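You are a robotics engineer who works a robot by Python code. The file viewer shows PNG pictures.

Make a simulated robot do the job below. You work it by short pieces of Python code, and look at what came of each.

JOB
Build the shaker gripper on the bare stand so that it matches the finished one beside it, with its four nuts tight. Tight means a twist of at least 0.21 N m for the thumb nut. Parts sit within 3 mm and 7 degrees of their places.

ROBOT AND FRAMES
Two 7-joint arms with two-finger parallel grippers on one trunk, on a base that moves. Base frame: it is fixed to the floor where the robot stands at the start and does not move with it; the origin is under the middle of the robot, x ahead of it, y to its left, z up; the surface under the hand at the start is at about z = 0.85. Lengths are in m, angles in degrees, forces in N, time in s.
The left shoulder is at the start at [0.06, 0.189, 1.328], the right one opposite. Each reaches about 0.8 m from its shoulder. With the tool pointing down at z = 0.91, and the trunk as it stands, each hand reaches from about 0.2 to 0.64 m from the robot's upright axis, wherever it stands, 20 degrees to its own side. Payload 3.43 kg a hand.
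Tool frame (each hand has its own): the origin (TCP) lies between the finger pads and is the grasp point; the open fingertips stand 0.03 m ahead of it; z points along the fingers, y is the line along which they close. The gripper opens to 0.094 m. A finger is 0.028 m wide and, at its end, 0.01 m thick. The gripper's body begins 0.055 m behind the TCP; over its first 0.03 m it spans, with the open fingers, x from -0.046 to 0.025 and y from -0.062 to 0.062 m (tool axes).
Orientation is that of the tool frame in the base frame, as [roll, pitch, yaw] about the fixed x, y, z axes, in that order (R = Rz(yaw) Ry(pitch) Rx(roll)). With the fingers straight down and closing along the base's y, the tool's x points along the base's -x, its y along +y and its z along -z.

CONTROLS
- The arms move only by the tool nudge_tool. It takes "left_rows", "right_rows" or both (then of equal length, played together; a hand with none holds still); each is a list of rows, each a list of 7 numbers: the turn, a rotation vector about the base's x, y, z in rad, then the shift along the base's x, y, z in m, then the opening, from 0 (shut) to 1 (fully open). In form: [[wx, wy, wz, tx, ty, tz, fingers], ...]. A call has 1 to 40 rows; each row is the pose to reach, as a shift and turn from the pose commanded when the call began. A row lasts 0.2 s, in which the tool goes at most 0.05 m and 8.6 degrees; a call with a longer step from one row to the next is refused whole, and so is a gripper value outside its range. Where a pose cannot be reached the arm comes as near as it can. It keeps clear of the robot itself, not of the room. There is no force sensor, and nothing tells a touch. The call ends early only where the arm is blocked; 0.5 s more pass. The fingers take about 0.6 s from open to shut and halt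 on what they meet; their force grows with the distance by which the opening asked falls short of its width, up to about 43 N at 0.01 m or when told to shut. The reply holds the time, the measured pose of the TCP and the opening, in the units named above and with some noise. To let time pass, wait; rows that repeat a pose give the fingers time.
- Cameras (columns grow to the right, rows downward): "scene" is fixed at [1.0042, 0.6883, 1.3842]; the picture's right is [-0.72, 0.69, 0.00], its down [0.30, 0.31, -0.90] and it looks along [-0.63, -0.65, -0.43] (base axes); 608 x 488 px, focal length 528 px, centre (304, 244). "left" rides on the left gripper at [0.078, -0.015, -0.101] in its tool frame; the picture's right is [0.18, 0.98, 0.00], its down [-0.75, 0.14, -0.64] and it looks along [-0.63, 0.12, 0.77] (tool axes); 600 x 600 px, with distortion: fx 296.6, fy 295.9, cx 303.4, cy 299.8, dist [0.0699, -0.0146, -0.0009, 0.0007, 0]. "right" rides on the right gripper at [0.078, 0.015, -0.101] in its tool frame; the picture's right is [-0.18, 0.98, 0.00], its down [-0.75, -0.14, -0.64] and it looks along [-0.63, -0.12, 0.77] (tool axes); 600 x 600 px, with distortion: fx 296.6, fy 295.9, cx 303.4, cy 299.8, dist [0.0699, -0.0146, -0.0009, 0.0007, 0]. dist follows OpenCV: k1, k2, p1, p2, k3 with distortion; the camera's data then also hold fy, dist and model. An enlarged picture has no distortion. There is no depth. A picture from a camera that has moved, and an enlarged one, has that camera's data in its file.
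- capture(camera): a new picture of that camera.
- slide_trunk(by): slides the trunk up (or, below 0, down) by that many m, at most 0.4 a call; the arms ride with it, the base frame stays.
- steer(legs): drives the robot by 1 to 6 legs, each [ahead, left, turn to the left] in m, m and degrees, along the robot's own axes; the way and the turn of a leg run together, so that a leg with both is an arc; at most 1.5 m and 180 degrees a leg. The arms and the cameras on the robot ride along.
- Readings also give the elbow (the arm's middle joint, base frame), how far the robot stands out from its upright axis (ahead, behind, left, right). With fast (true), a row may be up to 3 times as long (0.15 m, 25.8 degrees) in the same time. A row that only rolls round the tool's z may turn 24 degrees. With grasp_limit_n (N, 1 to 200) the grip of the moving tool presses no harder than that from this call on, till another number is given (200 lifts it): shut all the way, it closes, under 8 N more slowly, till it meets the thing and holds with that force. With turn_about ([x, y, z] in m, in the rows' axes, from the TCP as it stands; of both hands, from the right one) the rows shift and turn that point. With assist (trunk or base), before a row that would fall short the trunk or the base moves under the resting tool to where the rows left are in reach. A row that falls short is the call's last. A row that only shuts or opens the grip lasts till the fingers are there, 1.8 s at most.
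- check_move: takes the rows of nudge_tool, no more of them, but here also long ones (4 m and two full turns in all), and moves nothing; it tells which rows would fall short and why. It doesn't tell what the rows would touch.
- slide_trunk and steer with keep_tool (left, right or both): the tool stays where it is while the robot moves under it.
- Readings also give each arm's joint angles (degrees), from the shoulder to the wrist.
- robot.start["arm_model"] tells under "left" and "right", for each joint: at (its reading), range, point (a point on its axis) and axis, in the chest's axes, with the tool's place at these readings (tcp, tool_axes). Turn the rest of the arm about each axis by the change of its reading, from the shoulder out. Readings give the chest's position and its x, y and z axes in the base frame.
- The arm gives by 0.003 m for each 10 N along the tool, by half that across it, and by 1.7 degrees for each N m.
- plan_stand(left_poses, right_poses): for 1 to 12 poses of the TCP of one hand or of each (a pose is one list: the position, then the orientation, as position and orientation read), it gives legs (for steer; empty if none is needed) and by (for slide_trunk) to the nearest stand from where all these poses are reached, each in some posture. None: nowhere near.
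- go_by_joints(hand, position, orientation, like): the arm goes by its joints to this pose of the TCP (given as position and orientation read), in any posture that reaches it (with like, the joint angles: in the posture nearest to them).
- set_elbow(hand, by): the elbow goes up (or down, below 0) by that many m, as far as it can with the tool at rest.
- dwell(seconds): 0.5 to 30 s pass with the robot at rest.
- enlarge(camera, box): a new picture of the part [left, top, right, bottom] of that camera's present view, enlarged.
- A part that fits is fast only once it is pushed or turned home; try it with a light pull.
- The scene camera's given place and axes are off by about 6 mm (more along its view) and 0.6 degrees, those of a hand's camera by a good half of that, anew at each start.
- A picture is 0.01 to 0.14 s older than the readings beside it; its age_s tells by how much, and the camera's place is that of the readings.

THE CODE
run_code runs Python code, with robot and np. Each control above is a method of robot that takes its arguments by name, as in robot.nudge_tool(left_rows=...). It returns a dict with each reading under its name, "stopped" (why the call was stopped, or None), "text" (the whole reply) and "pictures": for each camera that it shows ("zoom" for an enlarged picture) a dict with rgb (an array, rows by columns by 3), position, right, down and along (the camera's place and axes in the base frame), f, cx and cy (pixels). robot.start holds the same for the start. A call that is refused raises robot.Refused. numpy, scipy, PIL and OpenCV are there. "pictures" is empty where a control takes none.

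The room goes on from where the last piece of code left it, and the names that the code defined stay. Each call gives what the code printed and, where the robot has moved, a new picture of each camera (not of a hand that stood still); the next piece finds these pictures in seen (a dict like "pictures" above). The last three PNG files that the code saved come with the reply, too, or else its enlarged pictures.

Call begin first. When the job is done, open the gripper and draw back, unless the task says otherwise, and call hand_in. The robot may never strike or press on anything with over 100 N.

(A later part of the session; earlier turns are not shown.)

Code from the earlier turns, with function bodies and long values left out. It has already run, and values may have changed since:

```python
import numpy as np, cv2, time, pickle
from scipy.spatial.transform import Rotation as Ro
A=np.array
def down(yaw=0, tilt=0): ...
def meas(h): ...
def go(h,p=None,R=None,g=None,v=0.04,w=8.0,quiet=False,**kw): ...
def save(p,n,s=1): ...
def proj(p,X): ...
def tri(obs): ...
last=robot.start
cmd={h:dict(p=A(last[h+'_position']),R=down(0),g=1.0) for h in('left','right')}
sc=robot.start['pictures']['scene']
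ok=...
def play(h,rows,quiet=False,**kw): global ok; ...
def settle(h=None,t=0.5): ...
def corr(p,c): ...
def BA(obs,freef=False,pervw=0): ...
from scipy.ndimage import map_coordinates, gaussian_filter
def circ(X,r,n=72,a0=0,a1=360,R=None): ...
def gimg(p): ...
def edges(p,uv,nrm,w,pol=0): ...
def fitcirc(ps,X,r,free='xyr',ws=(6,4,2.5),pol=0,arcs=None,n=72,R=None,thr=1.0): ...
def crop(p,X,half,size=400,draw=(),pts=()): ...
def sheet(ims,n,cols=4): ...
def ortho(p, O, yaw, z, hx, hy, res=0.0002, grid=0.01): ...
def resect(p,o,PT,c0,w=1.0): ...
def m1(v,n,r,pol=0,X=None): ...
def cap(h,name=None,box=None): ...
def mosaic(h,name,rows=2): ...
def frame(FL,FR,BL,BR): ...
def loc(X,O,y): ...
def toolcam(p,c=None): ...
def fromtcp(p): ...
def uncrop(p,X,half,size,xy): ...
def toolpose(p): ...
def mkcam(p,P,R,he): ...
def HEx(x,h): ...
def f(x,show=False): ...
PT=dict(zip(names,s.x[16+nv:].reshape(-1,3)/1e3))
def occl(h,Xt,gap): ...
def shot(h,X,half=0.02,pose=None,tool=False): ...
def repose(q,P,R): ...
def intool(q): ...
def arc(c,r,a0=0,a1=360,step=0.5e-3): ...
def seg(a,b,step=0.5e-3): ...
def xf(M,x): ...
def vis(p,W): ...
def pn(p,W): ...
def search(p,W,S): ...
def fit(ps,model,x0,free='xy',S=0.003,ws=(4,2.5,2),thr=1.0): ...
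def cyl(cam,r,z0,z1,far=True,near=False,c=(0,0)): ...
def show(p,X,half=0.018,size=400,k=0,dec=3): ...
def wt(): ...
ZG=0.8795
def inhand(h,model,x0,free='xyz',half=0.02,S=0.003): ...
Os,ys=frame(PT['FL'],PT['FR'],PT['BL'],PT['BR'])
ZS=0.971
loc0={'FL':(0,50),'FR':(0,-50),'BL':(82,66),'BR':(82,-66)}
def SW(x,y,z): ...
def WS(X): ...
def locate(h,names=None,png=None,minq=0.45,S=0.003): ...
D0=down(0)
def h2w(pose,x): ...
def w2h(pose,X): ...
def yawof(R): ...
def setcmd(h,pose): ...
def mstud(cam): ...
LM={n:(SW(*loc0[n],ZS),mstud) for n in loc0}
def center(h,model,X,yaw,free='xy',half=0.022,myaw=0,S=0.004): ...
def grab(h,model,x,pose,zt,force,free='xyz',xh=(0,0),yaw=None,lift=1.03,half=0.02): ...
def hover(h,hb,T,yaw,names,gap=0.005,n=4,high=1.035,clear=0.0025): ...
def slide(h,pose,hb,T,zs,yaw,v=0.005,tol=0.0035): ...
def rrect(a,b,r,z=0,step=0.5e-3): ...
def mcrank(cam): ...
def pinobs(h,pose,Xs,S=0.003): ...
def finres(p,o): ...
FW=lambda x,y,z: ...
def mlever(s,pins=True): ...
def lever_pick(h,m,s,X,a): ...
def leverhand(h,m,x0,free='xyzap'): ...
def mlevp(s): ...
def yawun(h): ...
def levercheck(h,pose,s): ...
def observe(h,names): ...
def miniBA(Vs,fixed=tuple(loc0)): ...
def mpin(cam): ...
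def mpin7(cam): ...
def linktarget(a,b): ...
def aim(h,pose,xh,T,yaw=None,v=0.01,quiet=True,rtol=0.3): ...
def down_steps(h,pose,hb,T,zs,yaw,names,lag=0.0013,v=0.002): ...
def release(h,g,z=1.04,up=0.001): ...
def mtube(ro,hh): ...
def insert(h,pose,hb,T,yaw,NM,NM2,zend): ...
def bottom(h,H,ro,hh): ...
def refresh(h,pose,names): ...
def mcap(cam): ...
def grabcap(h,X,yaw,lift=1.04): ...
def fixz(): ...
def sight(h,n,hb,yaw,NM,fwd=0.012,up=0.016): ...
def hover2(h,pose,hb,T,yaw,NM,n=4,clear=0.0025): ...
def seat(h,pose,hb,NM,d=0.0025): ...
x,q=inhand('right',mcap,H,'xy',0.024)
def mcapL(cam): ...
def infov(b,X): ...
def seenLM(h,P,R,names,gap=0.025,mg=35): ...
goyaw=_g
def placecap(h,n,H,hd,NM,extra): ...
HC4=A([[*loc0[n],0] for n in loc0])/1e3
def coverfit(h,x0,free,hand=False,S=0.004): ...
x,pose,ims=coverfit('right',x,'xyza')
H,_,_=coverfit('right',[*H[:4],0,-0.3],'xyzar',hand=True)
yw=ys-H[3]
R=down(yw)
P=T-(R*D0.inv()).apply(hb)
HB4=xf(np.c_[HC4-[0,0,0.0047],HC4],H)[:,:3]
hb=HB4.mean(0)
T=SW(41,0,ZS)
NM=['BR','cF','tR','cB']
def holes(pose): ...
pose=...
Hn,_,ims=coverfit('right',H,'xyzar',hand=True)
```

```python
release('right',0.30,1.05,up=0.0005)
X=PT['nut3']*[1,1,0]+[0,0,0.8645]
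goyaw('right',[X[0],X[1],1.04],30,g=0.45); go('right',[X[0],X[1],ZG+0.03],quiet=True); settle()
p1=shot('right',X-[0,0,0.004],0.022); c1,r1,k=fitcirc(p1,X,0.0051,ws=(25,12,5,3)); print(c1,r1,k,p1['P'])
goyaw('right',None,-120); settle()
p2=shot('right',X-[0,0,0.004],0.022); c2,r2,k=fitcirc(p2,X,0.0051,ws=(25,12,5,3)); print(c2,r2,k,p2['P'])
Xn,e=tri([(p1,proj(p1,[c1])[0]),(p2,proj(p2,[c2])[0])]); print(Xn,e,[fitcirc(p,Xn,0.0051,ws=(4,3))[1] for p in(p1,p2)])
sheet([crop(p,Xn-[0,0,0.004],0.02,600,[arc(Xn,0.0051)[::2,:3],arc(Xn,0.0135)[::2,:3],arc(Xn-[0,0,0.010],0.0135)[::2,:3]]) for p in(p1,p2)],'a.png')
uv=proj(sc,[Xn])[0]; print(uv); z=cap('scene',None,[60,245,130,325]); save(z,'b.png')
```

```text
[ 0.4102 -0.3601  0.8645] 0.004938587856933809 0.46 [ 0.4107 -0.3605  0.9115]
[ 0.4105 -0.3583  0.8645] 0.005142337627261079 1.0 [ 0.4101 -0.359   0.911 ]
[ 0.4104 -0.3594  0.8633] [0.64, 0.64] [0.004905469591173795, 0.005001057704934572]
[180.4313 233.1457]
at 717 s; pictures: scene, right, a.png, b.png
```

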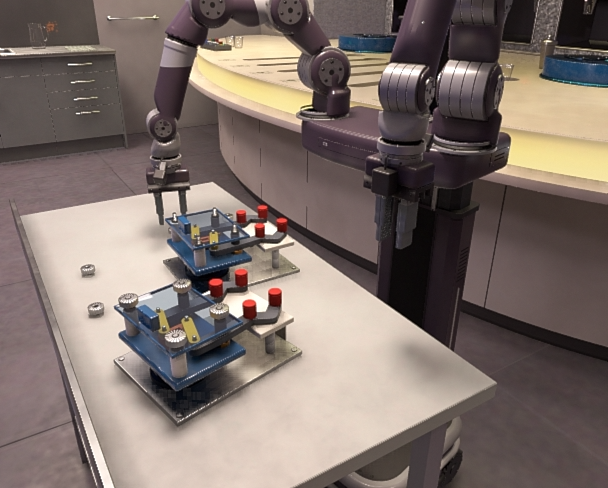

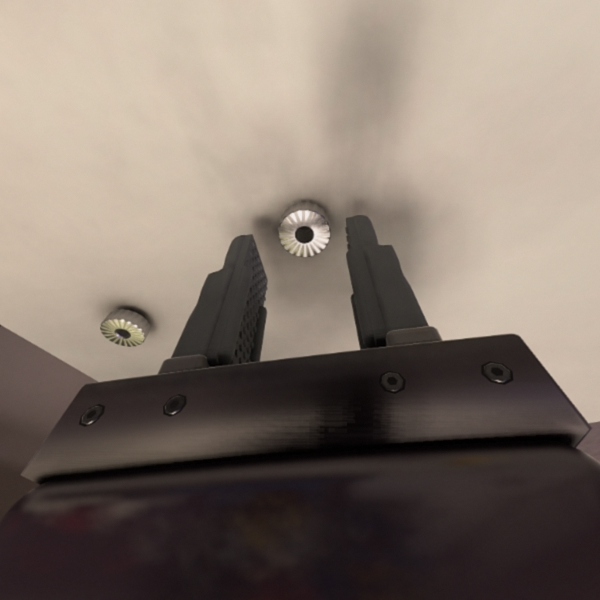

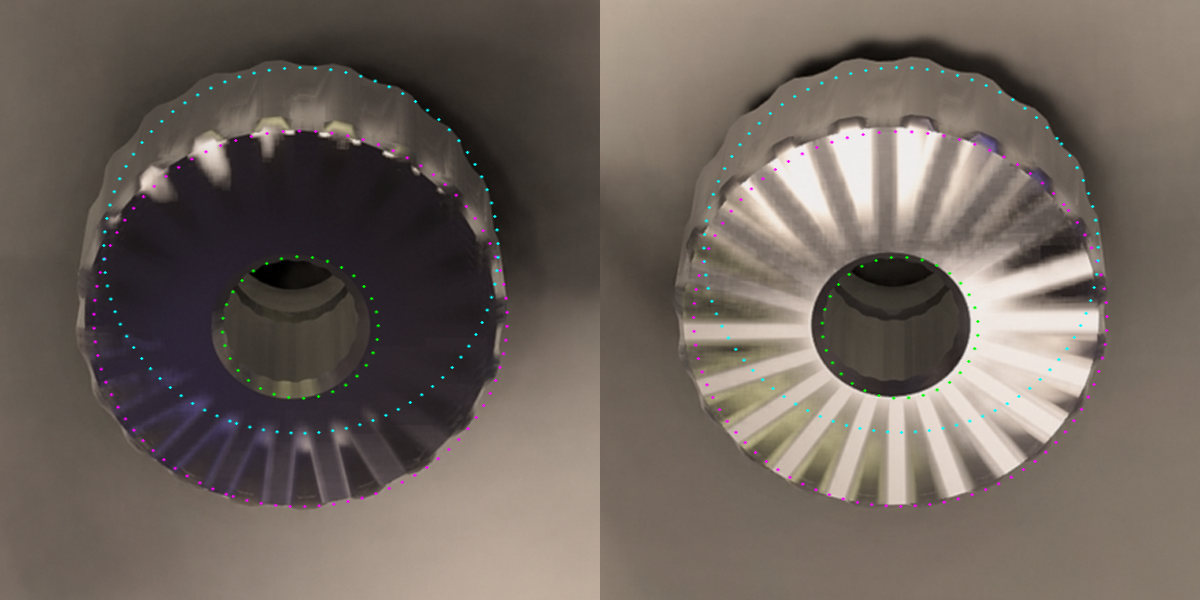

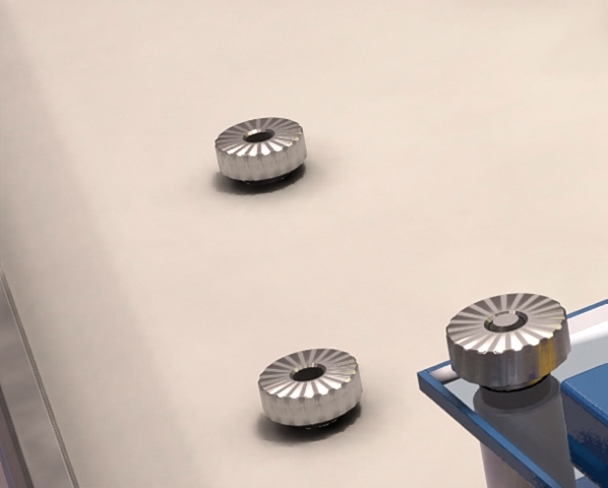

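```python
mnut=arc([0,0,0],0.0051,step=2e-4)
def grabnut(h,X,lift=1.04):
    x,pose,im=center(h,mnut,[X[0],X[1],0.8647],0,'xy',0.018,S=0.004)
    aim(h,pose,A([0,0,-0.022]),x[:3]); settle(); x,pose,im=center(h,mnut,x[:3],0,'xy',0.018,S=0.002); aim(h,pose,A([0,0,-0.019]),x[:3])
    go(h,g=0,grasp_limit_n=30,quiet=True); settle(h); zs=[toolpose(cap(h))[0][2]]
    go(h,cmd[h]['p']+[0,0,0.005],v=0.005,quiet=True); settle(); zs.append(toolpose(cap(h))[0][2]-0.005)
    go(h,cmd[h]['p']+[0,0,0.015],v=0.01,quiet=True); go(h,cmd[h]['p']*[1,1,0]+[0,0,lift],quiet=True); settle()
    z1=0.8647-np.mean(zs); H,q=inhand(h,mnut,[0,0,z1,0],'xy',0.018); print(' z by readings',np.round(A(zs),4))
    return H,[im,crop(q,H[:3],0.02,400,[fit.W[0][::3],arc(H[:3],0.0135)[::3,:3]])]
H,ims=grabnut('right',Xn); hb=H[:3]-[0,0,0.015]
for n in loc0:
    T=LM[n][0]; print(n,{y:seenLM('right',T-hb+[0,0,0.003],down(ys+y),[k for k in LM if k!=n],0.028,mg=20) for y in range(120,201,15)})
sheet(ims,'a.png')
```

```text
part [ 0.4106 -0.3583  0.8647  0.    ] 1.0 in hand frame [ -1.    0.4 -46.3]
 part [ 0.4093 -0.3585  0.8647  0.    ] 0.9 in hand frame [ -0.8  -0.1 -22.7]
 settled [ 0.4106 -0.3572  0.8849] err [1.3 1.4 1.2] rot [ 0.1  0.2 -0. ] gap 0.027
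 in hand [  1.12  -0.06 -19.06] [0. 0. 0.] 0.77
 z by readings [0.8843 0.8832]
FL {120: ['BL', 'cF', 'cB', 'tL'], 135: ['BL', 'cF', 'cB', 'tL'], 150: ['FR', 'BL', 'cF', 'cB', 'tL'], 165: ['FR', 'BL', 'cF', 'cB', 'tL'], 180: ['FR', 'BL', 'cF', 'cB', 'tR', 'tL'], 195: ['FR', 'cF', 'cB', 'tR', 'tL']}
FR {120: ['BL', 'BR', 'cB', 'tR'], 135: ['BL', 'BR', 'cB', 'tR', 'tL'], 150: ['BL', 'BR', 'cF', 'cB', 'tR', 'tL'], 165: ['FL', 'cF', 'cB', 'tR', 'tL'], 180: ['FL', 'cF', 'cB', 'tR', 'tL'], 195: ['FL', 'cF', 'cB', 'tR', 'tL']}
BL {120: ['FL', 'cF', 'cB'], 135: ['FL', 'cF', 'cB', 'tR'], 150: ['cF', 'cB', 'tR'], 165: ['FR', 'cF', 'cB', 'tR'], 180: ['cB', 'tR'], 195: ['BR', 'tR', 'tL']}
BR {120: ['cB'], 135: ['cF'], 150: ['BL', 'tR'], 165: ['BL', 'tR'], 180: ['BL', 'tL'], 195: ['FL', 'BL', 'cB', 'tL']}
at 724 s; pictures: scene, right, a.png
```

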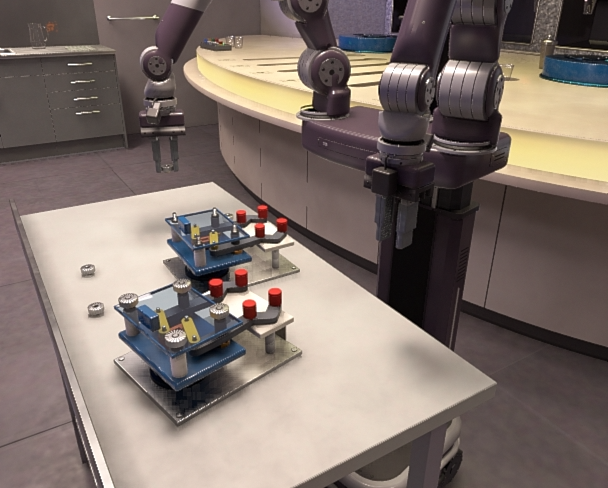

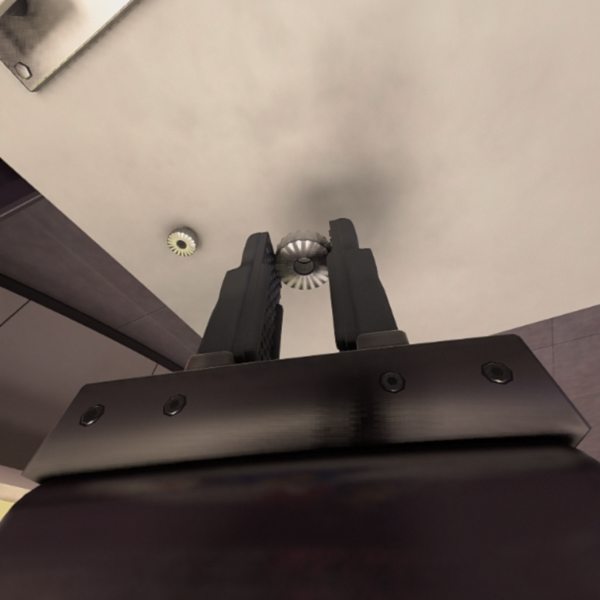

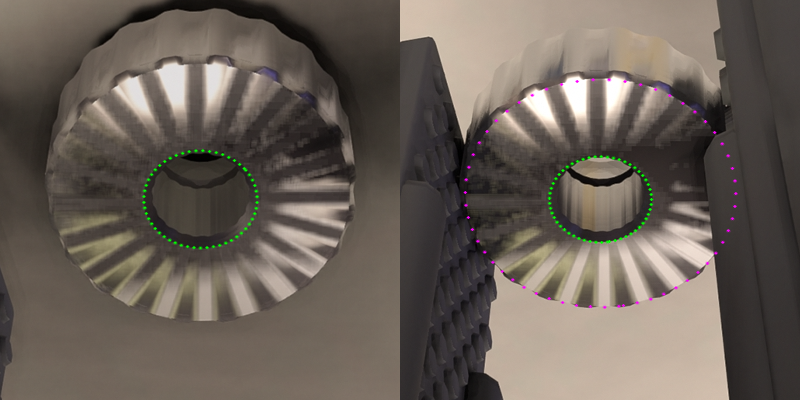

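```python
T=LM['FR'][0]; yw=167; NM=['FL','cF','cB','tR','tL']
goyaw('right',SW(0,-50,1.04),ys+150); settle(); pose=locate('right',list(loc0)); refresh('right',pose,['cF','cB','tR','tL'])
pose=hover('right',hb,T,yw,NM,n=4); print(last['right_joint angles'])
pose=down_steps('right',pose,hb,T,[0.9712,0.969,0.967,0.965,0.963],yw,NM,lag=0.0011)
x,q=inhand('right',mnut,H,'xy',0.018); save(crop(q,x[:3],0.018,500),'a.png')
```

```text
Traceback (most recent call last):
  File "code96", line 3, in <module>
    goyaw('right',SW(0,-50,1.04),ys+150); settle(); pose=locate('right',list(loc0)); refresh('right',pose,['cF','cB','tR','tL'])
    ~~~~~^^^^^^^^^^^^^^^^^^^^^^^^^^^^^^^
  File "code52", line 9, in goyaw
    if 'every row' not in t: raise RuntimeError(t)
                             ^^^^^^^^^^^^^^^^^^^^^
RuntimeError: right hand would fall short: row 11, 12, 13, 14, 15 (row 11: joint 7 at its end (1 is at the shoulder); short by 0.006 m and 109.0 degrees; another posture of the arm reaches the last pose; with assist the robot looks for a place from which the rows are in reach)
at 724 s; pictures: scene
```

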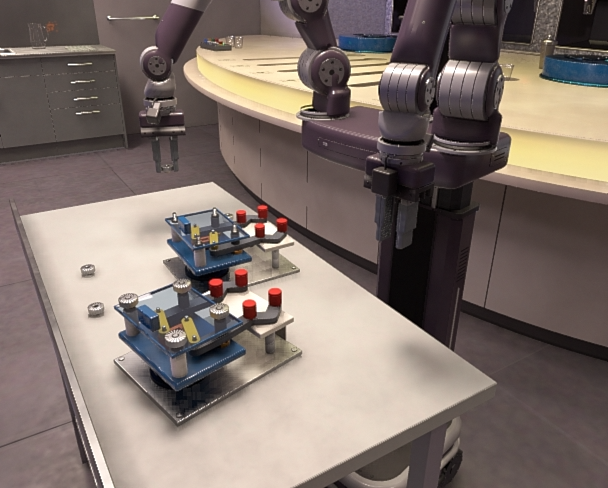

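```python
def rel(h,rows):
    p0,R0=cmd[h]['p'],cmd[h]['R']; out=[]; prev=np.zeros(3)
    for p,R,g in rows:
        v=(R*R0.inv()).as_rotvec(); a=np.linalg.norm(v)
        if a>1e-6: v=min((v*(a+2*np.pi*k)/a for k in(-1,0,1)),key=lambda u:np.linalg.norm(u-prev))
        prev=v; out.append([*map(float,v),*map(float,p-p0),float(g)])
    return out
goyaw('right',SW(0,-90,1.04),0)
goyaw('right',SW(0,-50,1.04),ys+150); settle(); pose=locate('right',list(loc0)); refresh('right',pose,['cF','cB','tR','tL'])
pose=hover('right',hb,T,yw,NM,n=4); print(last['right_joint angles'])
pose=down_steps('right',pose,hb,T,[0.9712,0.969,0.967,0.965,0.963],yw,NM,lag=0.0011)
x,q=inhand('right',mnut,H,'xy',0.018); save(crop(q,x[:3],0.018,500),'a.png')
```

```text
locate ['FR', 'BL', 'BR'] corr [-0.6  0.5 -0.5  0.2  0.  -0.5] res 0.3 sd [0.1  0.1  0.18] true-cmd [-0.3  2.2 -0.7] [-0.16  0.11 -0.17]
  cF [ 25.98  -0.17 943.9 ] moved 0.12 0.72
  cB [ 63.97   0.35 943.9 ] moved 0.11 0.75
  tR [ 45.5  -50.25 943.9 ] moved 0.06 1.0
  tL [ 45.49  50.28 943.9 ] moved 0.14 0.98
 locate ['FL', 'cF', 'cB', 'tR', 'tL'] corr [-1.1  1.4 -1.  -0.2  0.2 -0.7] res 0.8 sd [0.1  0.11 0.19] true-cmd [1.4 1.7 0.1] [-0.19  0.19 -0.06]
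  at [  0.87 -48.13 979.12]
 locate ['FL', 'cF', 'cB', 'tR', 'tL'] corr [-1.5 -0.1 -0.7 -0.3  0.1 -0.4] res 0.7 sd [0.09 0.1  0.19] true-cmd [-0.8  0.4 -0.2] [-0.    0.01 -0.01]
  at [ -0.87 -49.79 973.27]
 locate ['FL', 'cF', 'cB', 'tR', 'tL'] corr [-1.2  0.3 -1.3 -0.2  0.   0.2] res 0.6 sd [0.09 0.1  0.19] true-cmd [-0.4 -0.1 -0.2] [-0.   -0.01 -0.03]
  at [ -0.35 -50.21 973.33]
 locate ['FL', 'cF', 'cB', 'tR', 'tL'] corr [-0.9  0.4 -0.8 -0.3  0.2 -0.5] res 0.7 sd [0.09 0.1  0.19] true-cmd [ 0.6  0.1 -0.1] [ 0.01 -0.04  0.02]
  at [  0.55 -49.8  973.39]
 locate ['FL', 'cF', 'cB', 'tR', 'tL'] corr [-1.6  0.3 -0.8 -0.2  0.1 -0.2] res 0.7 sd [0.09 0.1  0.19] true-cmd [-0.2  0.4  0.1] [-0.02  0.02 -0.  ]
  at [ -0.29 -49.62 973.61]
[-2.2, 17.1, 35.7, 101.4, -0.3, 25.8, -164.3]
 locate ['FL', 'cF', 'cB', 'tR', 'tL'] corr [-1.4  0.8 -1.  -0.1  0.   0.2] res 1.2 sd [0.09 0.1  0.18] true-cmd [-0.1 -0.1 -0. ] [ 0.05 -0.05 -0.02]
  want z 971.2 at [ -0.06 -50.06 971.17]
 locate ['FL', 'cF', 'cB', 'tR', 'tL'] corr [-0.2  0.9 -0.5 -0.2 -0.  -0.5] res 0.8 sd [0.09 0.1  0.18] true-cmd [-0.3  0.1  0.3] [0.   0.05 0.03]
  want z 969.0 at [ -0.39 -49.96 969.3 ]
 locate ['FL', 'cF', 'cB', 'tR', 'tL'] corr [-0.6  0.8 -1.3 -0.3  0.1 -0.4] res 0.7 sd [0.08 0.1  0.18] true-cmd [ 0.3  0.5 -1.1] [-0.04  0.01  0.  ]
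  want z 967.0 at [  0.15 -49.46 965.92]
 locate ['FL', 'cF', 'cB', 'tR', 'tL'] corr [-0.9  0.9 -0.8 -0.3  0.2 -0.4] res 0.7 sd [0.08 0.1  0.18] true-cmd [ 0.5 -0.4  0.1] [ 0.02 -0.05 -0.02]
  want z 965.0 at [  0.63 -50.26 965.1 ]
 locate ['FL', 'cF', 'cB', 'tR', 'tL'] corr [-1.3  0.4 -1.4 -0.1  0.1 -0. ] res 1.3 sd [0.08 0.09 0.18] true-cmd [-0.4 -0.7  0. ] [ 0.1  -0.11 -0.04]
  want z 963.0 at [ -0.19 -50.67 963.03]
 in hand [  1.08  -0.06 -19.06] [0. 0. 0.] 0.71
at 746 s; pictures: scene, right, a.png
```

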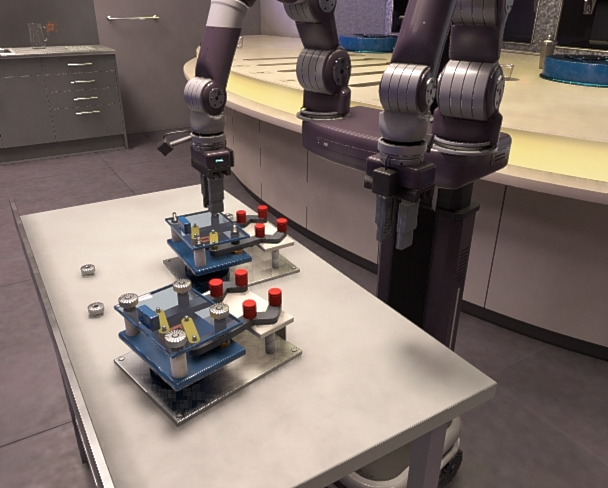

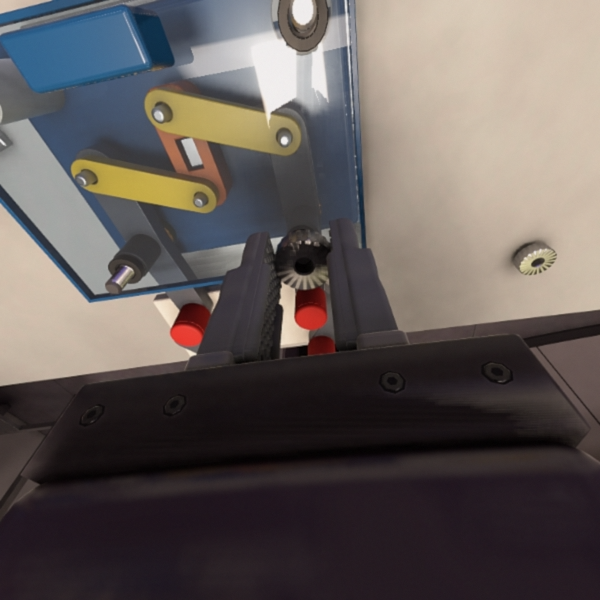

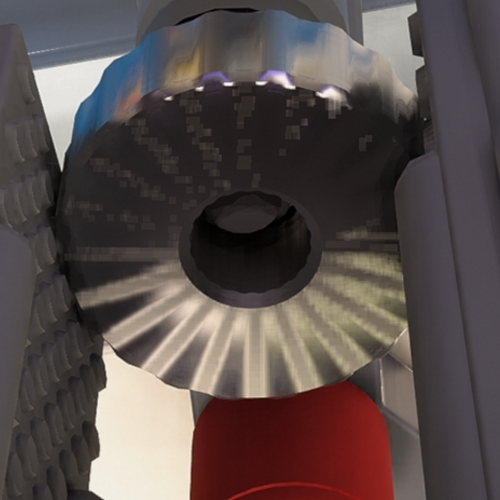

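```python
pose=down_steps('right',pose,hb,T,[0.9615,0.960,0.9585,0.957,0.9555],yw,NM,lag=0.0011)
x,q=inhand('right',mnut,H,'xy',0.018); save(crop(q,x[:3],0.018,500),'a.png')
```

```text
locate ['FL', 'cF', 'cB', 'tR', 'tL'] corr [-0.6  0.4 -0.8 -0.2  0.  -0.8] res 1.4 sd [0.08 0.09 0.17] true-cmd [ 0.  -0.7 -0.4] [-0.04  0.12  0.05]
  want z 961.5 at [  0.13 -50.76 961.13]
 locate ['FL', 'cF', 'cB', 'tR', 'tL'] corr [-1.2  0.8 -1.3 -0.2 -0.1 -0.1] res 1.3 sd [0.08 0.09 0.17] true-cmd [-0.3 -0.1 -0. ] [-0.05 -0.    0.  ]
  want z 960.0 at [ -0.28 -50.17 959.96]
 locate ['FL', 'cF', 'cB', 'tR', 'tL'] corr [-1.5  1.  -0.8 -0.1  0.1 -0.2] res 1.2 sd [0.08 0.09 0.17] true-cmd [-0.2 -0.   0.5] [-0.   -0.11 -0.  ]
  want z 958.5 at [ -0.08 -50.06 959.02]
 locate ['FL', 'cF', 'cB', 'tR', 'tL'] corr [-1.4  1.  -0.8 -0.2  0.1 -0.2] res 0.7 sd [0.08 0.09 0.17] true-cmd [-0.1 -0.   2.1] [-0. -0.  0.]
  want z 957.0 at [ -0.09 -50.05 959.06]
held up
 in hand [  0.74  -0.01 -19.06] [0. 0. 0.] 0.76
at 750 s; pictures: scene, right, a.png
```

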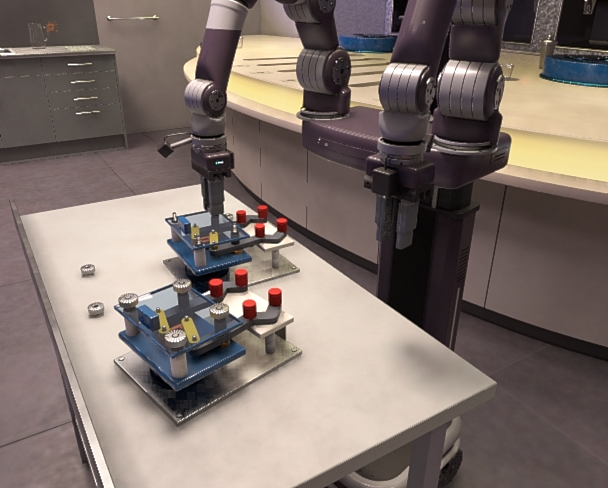

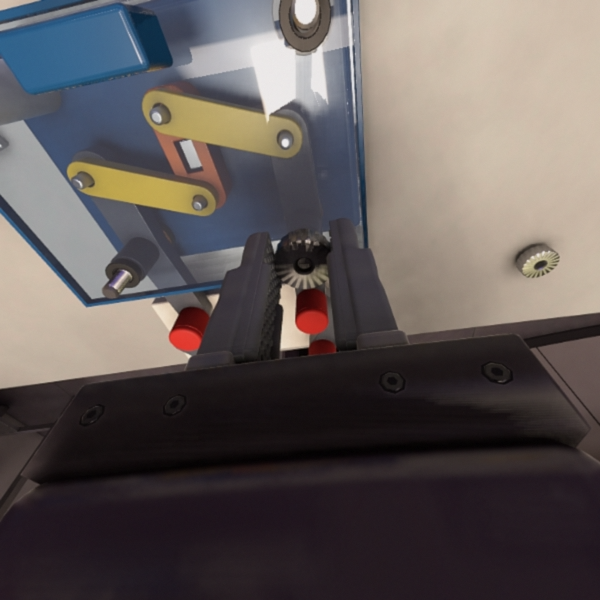

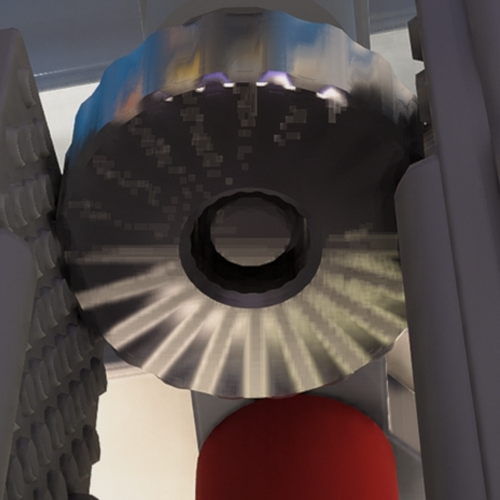

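```python
def twist(h): return float(np.degrees((meas(h)[1]*cmd[h]['R'].inv()).as_rotvec())[2])
def turn(h,deg,dz=0,ax=(0,0),w=8.0,**kw):
    """roll about the upright axis through hand point ax"""
    p0,R0=cmd[h]['p'].copy(),cmd[h]['R']; a=A([*ax,0]); C=p0+(R0*D0.inv()).apply(a); n=int(np.ceil(abs(deg)/w)); rows=[]
    for i in range(1,n+1):
        Rz=Ro.from_euler('z',deg*i/n,degrees=True); rows.append((C+Rz.apply(p0-C)+[0,0,dz*i/n],Rz*R0,cmd[h]['g']))
    return play(h,rows,quiet=True,**kw)
go('right',cmd['right']['p']+[0,0,0.0012],grasp_limit_n=20,quiet=True); settle(); print('twist0',twist('right'),last['right_finger_gap'])
ALL=['FL','BL','BR','cF','cB','tR','tL']
import io,contextlib
def qlocate(h,names):
    with contextlib.redirect_stdout(io.StringIO()): return locate(h,names)
for i in range(8):
    turn('right',-40,-0.00125*40/360,hb[:2]); settle(); pose=qlocate('right',ALL); tw=twist('right')
    print(i,'yaw',round(yawun('right')),'twist',round(tw,2),'vis twist',round(float(np.degrees((pose[1]*cmd['right']['R'].inv()).as_rotvec())[2]),2),'bottom',WS(h2w(pose,hb)),len(locate.ims),'gap',last['right_finger_gap'],'j7',last['right_joint angles'][6])
    if tw>1.2 or not ok: break
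x,q=inhand('right',mnut,H,'xy',0.018); save(crop(q,x[:3],0.018,500),'a.png')
```

```text
twist0 -0.022440579077130457 0.027
0 yaw 127 twist 0.38 vis twist 0.25 bottom [ -0.05 -49.99 958.82] 5 gap 0.027 j7 -124.6
1 yaw 87 twist 0.08 vis twist 0.04 bottom [  0.2  -49.74 958.44] 2 gap 0.027 j7 -84.2
2 yaw 47 twist 0.08 vis twist 0.13 bottom [  0.11 -50.   958.25] 3 gap 0.027 j7 -44.2
3 yaw 7 twist 0.08 vis twist 0.12 bottom [  0.1  -50.02 958.25] 3 gap 0.027 j7 -4.8
4 yaw -33 twist 0.08 vis twist -0.01 bottom [  0.12 -50.15 957.93] 4 gap 0.027 j7 35.7
5 yaw -73 twist 0.08 vis twist 0.08 bottom [  0.02 -50.29 957.5 ] 3 gap 0.027 j7 75.9
6 yaw -113 twist 0.38 vis twist 0.33 bottom [ -0.05 -50.31 957.54] 4 gap 0.027 j7 115.1
7 yaw -153 twist 0.08 vis twist -0.02 bottom [ -0.21 -50.16 957.54] 5 gap 0.027 j7 155.2
 in hand [  0.9   -0.08 -19.06] [0. 0. 0.] 0.7
at 766 s; pictures: scene, right, a.png
```

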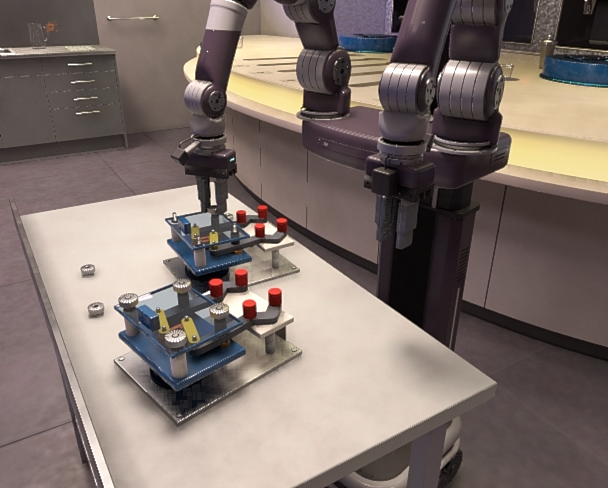

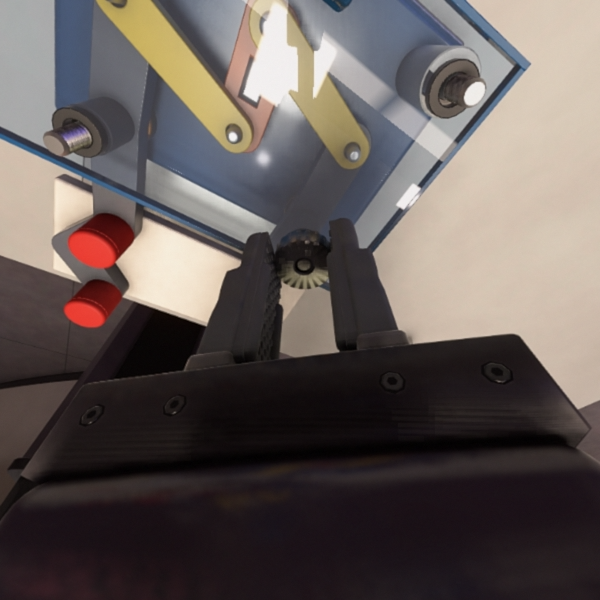

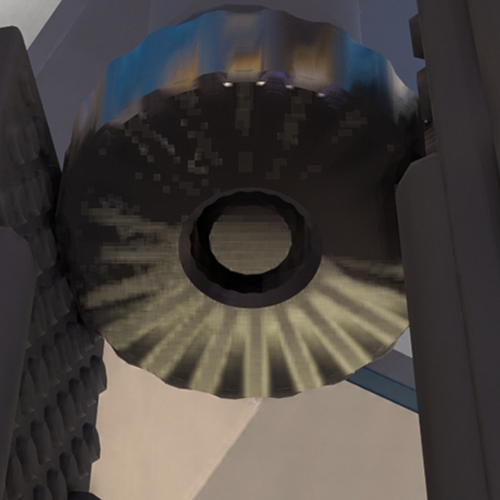

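```python
def regrip(h,T,yaw0,names,force,zb):
    """open, wind back, centre on the stud, close; zb is the nut's bottom"""
    pose=qlocate(h,names); go(h,cmd[h]['p']+np.clip(pose[0]-cmd[h]['p'],-0.002,0.002)*[0,0,0]+[0,0,0.0008],quiet=True)
    go(h,g=0.41,quiet=True); go(h,cmd[h]['p']+[0,0,0.001],quiet=True)
    turn(h,yaw0-yawun(h),0,w=8.4); settle()
    for i in range(2):
        pose=qlocate(h,names); aim(h,pose,A([0,0,-0.034]),[T[0],T[1],zb],yaw0,rtol=0.5); settle()
    go(h,g=0,grasp_limit_n=force,quiet=True); settle(); pose=qlocate(h,names); ax=w2h(pose,[T[0],T[1],zb])
    print('regrip: axis in hand',np.round(ax*1e3,1),'gap',last[h+'_finger_gap'],'twist',round(twist(h),2)); return ax
def nutpic(h,size=300):
    q=intool(shot(h,[0,0,0.019],0.018,tool=True)); return q,crop(q,[0,0,-0.019],0.017,size)
def phase(q,c):
    t=np.radians(np.arange(0,360,0.5)); out=[]
    for r in(0.009,0.010,0.011,0.012):
        X=A(c)+r*np.stack([np.cos(t),np.sin(t),0*t],1); uv=proj(q,X); g=gimg(q).sum(-1); v=map_coordinates(g,[uv[:,1],uv[:,0]],order=1)
        m=np.abs(np.sin(t))<0.75; out.append(np.abs(np.gradient(v))*m)
    e=np.sum(out,0); e=np.minimum(e,np.percentile(e,97)); return [(k,round(float(np.degrees(np.angle((e*np.exp(1j*k*t)).sum()))/k),1),round(float(abs((e*np.exp(1j*k*t)).sum())/e.sum()),2)) for k in(20,40)]
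ax=regrip('right',T,167,ALL,20,0.9575); ims=[]
for i in range(8):
    turn('right',-40,-0.0015*40/360,ax[:2]); settle(); pose=qlocate('right',ALL); tw=twist('right'); q,im=nutpic('right'); ims.append(im)
    print(i,'yaw',round(yawun('right')),'twist',round(tw,2),'vis twist',round(float(np.degrees((pose[1]*cmd['right']['R'].inv()).as_rotvec())[2]),2),'bottom',WS(h2w(pose,ax)),'gap',last['right_finger_gap'],phase(q,ax+[0,0,0.015]))
    if tw>0.9 or not ok: break
sheet(ims,'a.png')
```

```text
regrip: axis in hand [ -0.7  -0.1 -33.8] gap 0.0271 twist 0.02
0 yaw 127 twist 0.22 vis twist 0.17 bottom [  0.15 -50.1  957.18] gap 0.0268 [(20, 7.1, 0.18), (40, 1.1, 0.1)]
1 yaw 87 twist 0.32 vis twist 0.28 bottom [  0.17 -49.4  957.09] gap 0.0268 [(20, -8.1, 0.1), (40, 4.0, 0.1)]
2 yaw 47 twist 0.02 vis twist 0.05 bottom [  0.23 -49.8  957.14] gap 0.0268 [(20, 8.9, 0.16), (40, -3.9, 0.11)]
3 yaw 7 twist -0.18 vis twist -0.16 bottom [  0.44 -49.95 957.01] gap 0.0268 [(20, 0.6, 0.01), (40, -3.3, 0.16)]
4 yaw -33 twist -0.08 vis twist -0.12 bottom [  0.4  -50.35 956.83] gap 0.0268 [(20, 5.7, 0.06), (40, -3.0, 0.29)]
5 yaw -73 twist -0.08 vis twist -0.12 bottom [  0.12 -50.59 956.76] gap 0.0268 [(20, -8.9, 0.15), (40, -2.9, 0.24)]
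6 yaw -113 twist -0.08 vis twist -0.15 bottom [ -0.18 -50.65 956.6 ] gap 0.0268 [(20, -5.7, 0.06), (40, -2.9, 0.15)]
7 yaw -153 twist 0.22 vis twist 0.19 bottom [ -0.54 -50.33 956.71] gap 0.0266 [(20, 8.0, 0.05), (40, -2.8, 0.15)]
at 795 s; pictures: scene, a.png
```

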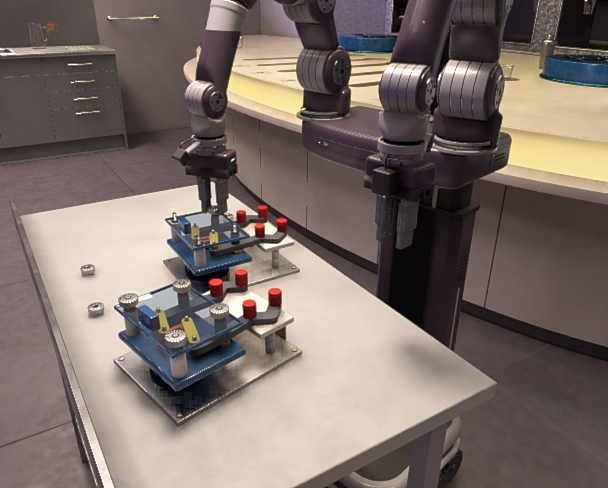

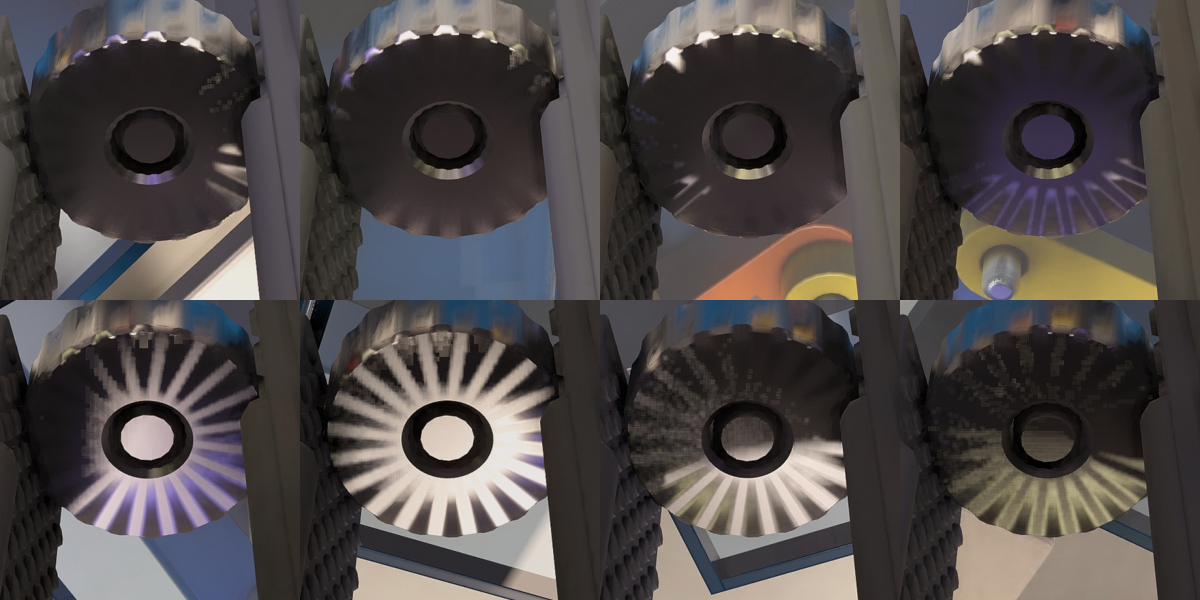

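```python
ax=regrip('right',T,167,ALL,20,0.9566); ims=[]
for i in range(16):
    turn('right',-20,-0.00125*20/360,ax[:2]); settle(); pose=qlocate('right',['FL','BL','BR','cF','tR']); tw=twist('right'); q,im=nutpic('right',200); ims.append(im)
    print(i,'yaw',round(yawun('right')),'twist',round(tw,2),'vis',round(float(np.degrees((pose[1]*cmd['right']['R'].inv()).as_rotvec())[2]),2),'bottom',WS(h2w(pose,ax)),'gap',last['right_finger_gap'],phase(q,ax+[0,0,0.015])[1])
    if tw>0.9 or not ok: break
sheet(ims,'a.png',8)
```

```text
regrip: axis in hand [ -0.4  -0.1 -34.5] gap 0.0267 twist 0.06
0 yaw 147 twist -0.04 vis -0.09 bottom [  0.01 -49.97 956.39] gap 0.0267 (40, 1.1, 0.29)
1 yaw 127 twist -0.04 vis -0.06 bottom [  0.05 -50.   956.29] gap 0.0267 (40, 0.8, 0.23)
2 yaw 107 twist 0.16 vis 0.13 bottom [  0.03 -50.08 956.3 ] gap 0.0266 (40, 0.4, 0.15)
3 yaw 87 twist -0.14 vis -0.21 bottom [  0.22 -49.89 955.9 ] gap 0.0266 (40, 0.3, 0.17)
4 yaw 67 twist -0.14 vis -0.03 bottom [  0.07 -50.06 955.82] gap 0.0266 (40, -0.0, 0.16)
5 yaw 47 twist 0.26 vis 0.28 bottom [  0.11 -50.17 955.71] gap 0.0266 (40, -0.2, 0.19)
6 yaw 27 twist -0.34 vis -0.34 bottom [  0.72 -51.27 956.79] gap 0.0266 (40, -0.1, 0.41)
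7 yaw 7 twist -0.34 vis -0.34 bottom [  0.06 -50.15 955.72] gap 0.0266 (40, -0.5, 0.38)
8 yaw -13 twist -0.24 vis -0.31 bottom [  0.05 -50.17 955.56] gap 0.0266 (40, -0.9, 0.43)
9 yaw -33 twist -0.14 vis -0.16 bottom [  0.1  -50.22 955.41] gap 0.0267 (40, -1.5, 0.59)
10 yaw -53 twist -0.04 vis -0.09 bottom [  0.03 -50.26 955.52] gap 0.0267 (40, -1.9, 0.6)
11 yaw -73 twist -0.04 vis -0.14 bottom [ -0.65 -49.91 957.09] gap 0.0267 (40, -1.9, 0.59)
12 yaw -93 twist 0.06 vis 0.06 bottom [  0.03 -50.39 954.85] gap 0.0267 (40, -2.4, 0.57)
13 yaw -113 twist 0.06 vis 0.03 bottom [ -0.1  -50.18 954.87] gap 0.0266 (40, -2.9, 0.38)
14 yaw -133 twist -0.24 vis -0.33 bottom [ -0.08 -49.91 954.78] gap 0.0263 (40, -4.1, 0.28)
15 yaw -153 twist -0.04 vis -0.02 bottom [ -0.05 -49.92 954.84] gap 0.0263 (40, -4.1, 0.33)
at 832 s; pictures: scene, a.png
```

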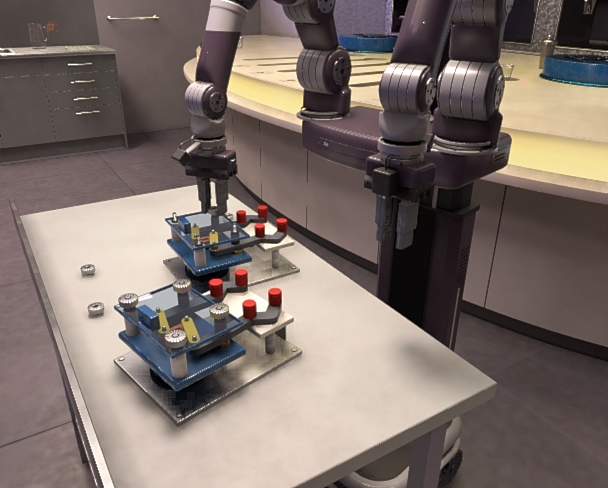

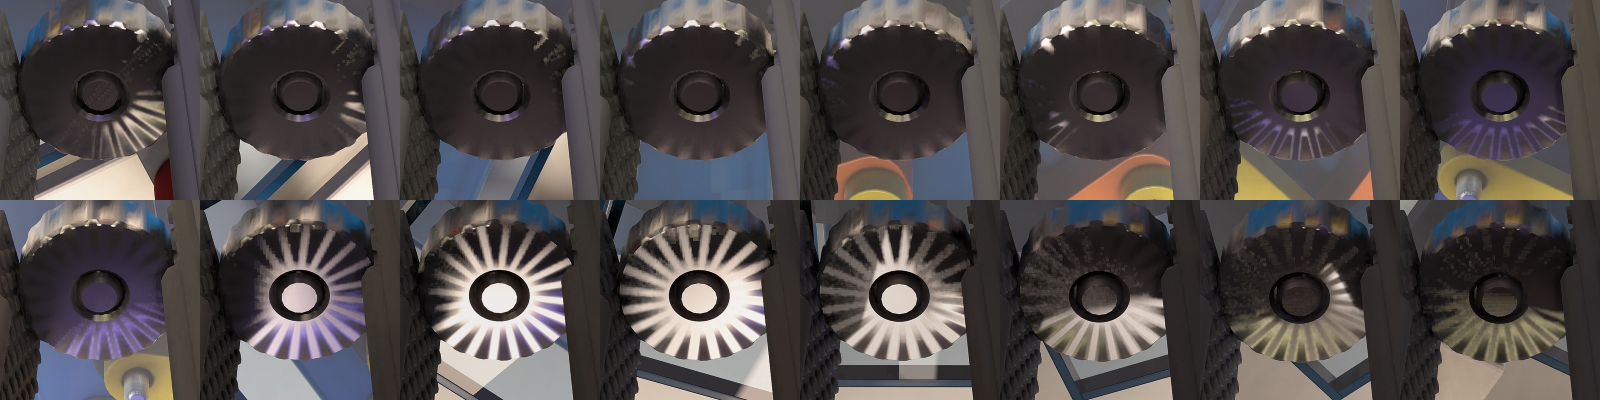

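```python
ax=regrip('right',T,150,ALL,20,0.9548); ims=[]
for i in range(16):
    turn('right',-11,-0.00125*11/360,ax[:2]); settle(); pose=qlocate('right',['FL','BL','BR','cF','tR']); tw=twist('right'); q,im=nutpic('right',200); ims.append(im)
    print(i,'yaw',round(yawun('right')),'twist',round(tw,2),'vis',round(float(np.degrees((pose[1]*cmd['right']['R'].inv()).as_rotvec())[2]),2),'bottom',WS(h2w(pose,ax)),'gap',last['right_finger_gap'],phase(q,ax+[0,0,0.015])[1],last['right_joint angles'][6])
    if tw>0.9 or not ok: break
sheet(ims,'a.png',8)
```

```text
regrip: axis in hand [ -0.2  -0.1 -34. ] gap 0.0265 twist 0.14
0 yaw 139 twist -0.16 vis -0.12 bottom [  0.01 -50.04 954.76] gap 0.0265 (40, -2.1, 0.21) -136.6
1 yaw 128 twist 0.04 vis 0.06 bottom [  0.02 -49.99 954.79] gap 0.0265 (40, -1.6, 0.15) -125.9
2 yaw 117 twist -0.06 vis -0.11 bottom [  0.07 -49.94 954.65] gap 0.0265 (40, -1.5, 0.11) -114.7
3 yaw 106 twist -0.16 vis -0.2 bottom [  0.1  -49.83 954.65] gap 0.0265 (40, -1.4, 0.11) -103.7
4 yaw 95 twist 0.04 vis -0.04 bottom [  0.16 -49.83 954.55] gap 0.0265 (40, -1.7, 0.14) -93.0
5 yaw 84 twist 0.24 vis 0.21 bottom [  0.25 -49.91 954.38] gap 0.0265 (40, -1.5, 0.13) -82.4
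6 yaw 73 twist 0.14 vis 0.08 bottom [ -0.54 -50.47 955.2 ] gap 0.0265 (40, -1.7, 0.13) -71.3
7 yaw 62 twist 0.14 vis 0.27 bottom [  0.13 -50.17 954.39] gap 0.0265 (40, -1.6, 0.14) -60.5
8 yaw 51 twist 0.14 vis 0.12 bottom [  0.03 -50.19 954.41] gap 0.0265 (40, -1.9, 0.16) -49.4
9 yaw 40 twist 0.04 vis 0.04 bottom [ -0.24 -50.72 955.74] gap 0.0265 (40, -1.0, 0.27) -38.1
10 yaw 29 twist 0.14 vis 0.14 bottom [ -0.46 -50.69 955.64] gap 0.0265 (40, -1.4, 0.41) -26.8
11 yaw 18 twist 0.04 vis 0.04 bottom [  0.74 -49.18 957.05] gap 0.0265 (40, -1.6, 0.39) -15.9
12 yaw 7 twist 0.14 vis 0.12 bottom [  0.19 -50.05 954.09] gap 0.0265 (40, -1.5, 0.34) -5.0
13 yaw -4 twist 0.14 vis 0.14 bottom [  0.15 -50.03 954.15] gap 0.0265 (40, -1.5, 0.35) 5.8
14 yaw -15 twist 0.04 vis 0.06 bottom [  0.22 -50.03 954.24] gap 0.0265 (40, -0.7, 0.48) 16.9
15 yaw -26 twist 0.44 vis 0.39 bottom [  0.08 -50.18 954.36] gap 0.0265 (40, -0.6, 0.55) 27.2
at 865 s; pictures: scene, right, a.png
```

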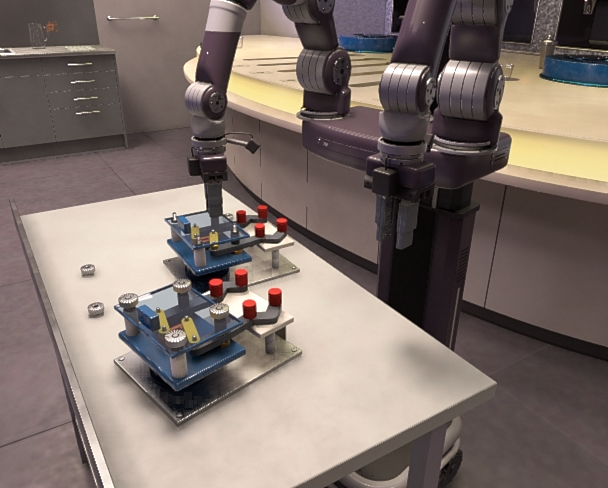

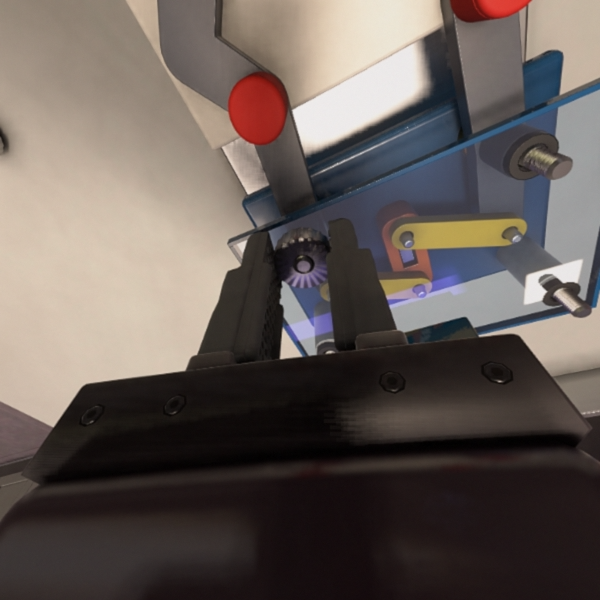

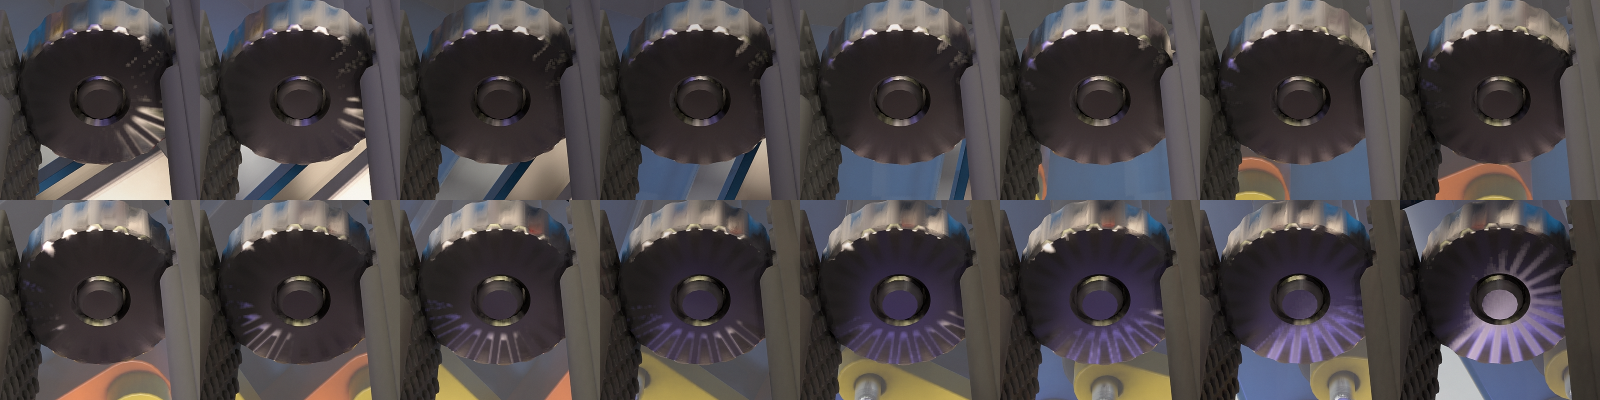

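```python
ims=[]
for i in range(10):
    turn('right',-5,0,ax[:2]); settle(); tw=twist('right'); q,im=nutpic('right',200); ims.append(im); tv=float(np.degrees((toolpose(cap('right'))[1]*cmd['right']['R'].inv()).as_rotvec())[2])
    print(i,'yaw',round(yawun('right')),'twist',round(tw,2),round(tv,2),'gap',last['right_finger_gap'],phase(q,ax+[0,0,0.015]),last['right_joint angles'][6],last['right_joint angles'][0])
    if tw>1.3 or not ok: break
sheet(ims,'a.png',5)
```

```text
0 yaw -31 twist -0.06 0.03 gap 0.0265 [(20, 7.3, 0.12), (40, -0.3, 0.6)] 32.9 -2.0
1 yaw -36 twist 0.14 0.12 gap 0.0265 [(20, 6.6, 0.11), (40, -0.2, 0.61)] 37.6 -1.9
2 yaw -41 twist 0.34 0.31 gap 0.0265 [(20, 7.5, 0.08), (40, 0.0, 0.62)] 42.9 -2.1
3 yaw -46 twist 0.34 0.3 gap 0.0265 [(20, 7.3, 0.09), (40, 0.2, 0.61)] 48.1 -2.1
4 yaw -51 twist 0.14 0.13 gap 0.0265 [(20, 7.2, 0.09), (40, 0.4, 0.61)] 52.8 -2.0
5 yaw -56 twist 0.24 0.22 gap 0.0264 [(20, 7.7, 0.09), (40, 0.5, 0.62)] 57.9 -2.1
6 yaw -61 twist 0.34 0.34 gap 0.0266 [(20, -8.4, 0.08), (40, 0.9, 0.62)] 62.6 -2.0
7 yaw -66 twist 0.54 0.51 gap 0.0266 [(20, -6.4, 0.1), (40, 1.5, 0.63)] 67.2 -1.9
8 yaw -71 twist 0.24 0.21 gap 0.0267 [(20, -3.6, 0.08), (40, 2.9, 0.46)] 73.7 -2.2
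9 yaw -76 twist 0.24 0.22 gap 0.0269 [(20, 4.2, 0.03), (40, -0.7, 0.07)] 78.8 -2.2
at 875 s; pictures: scene, right, a.png
```

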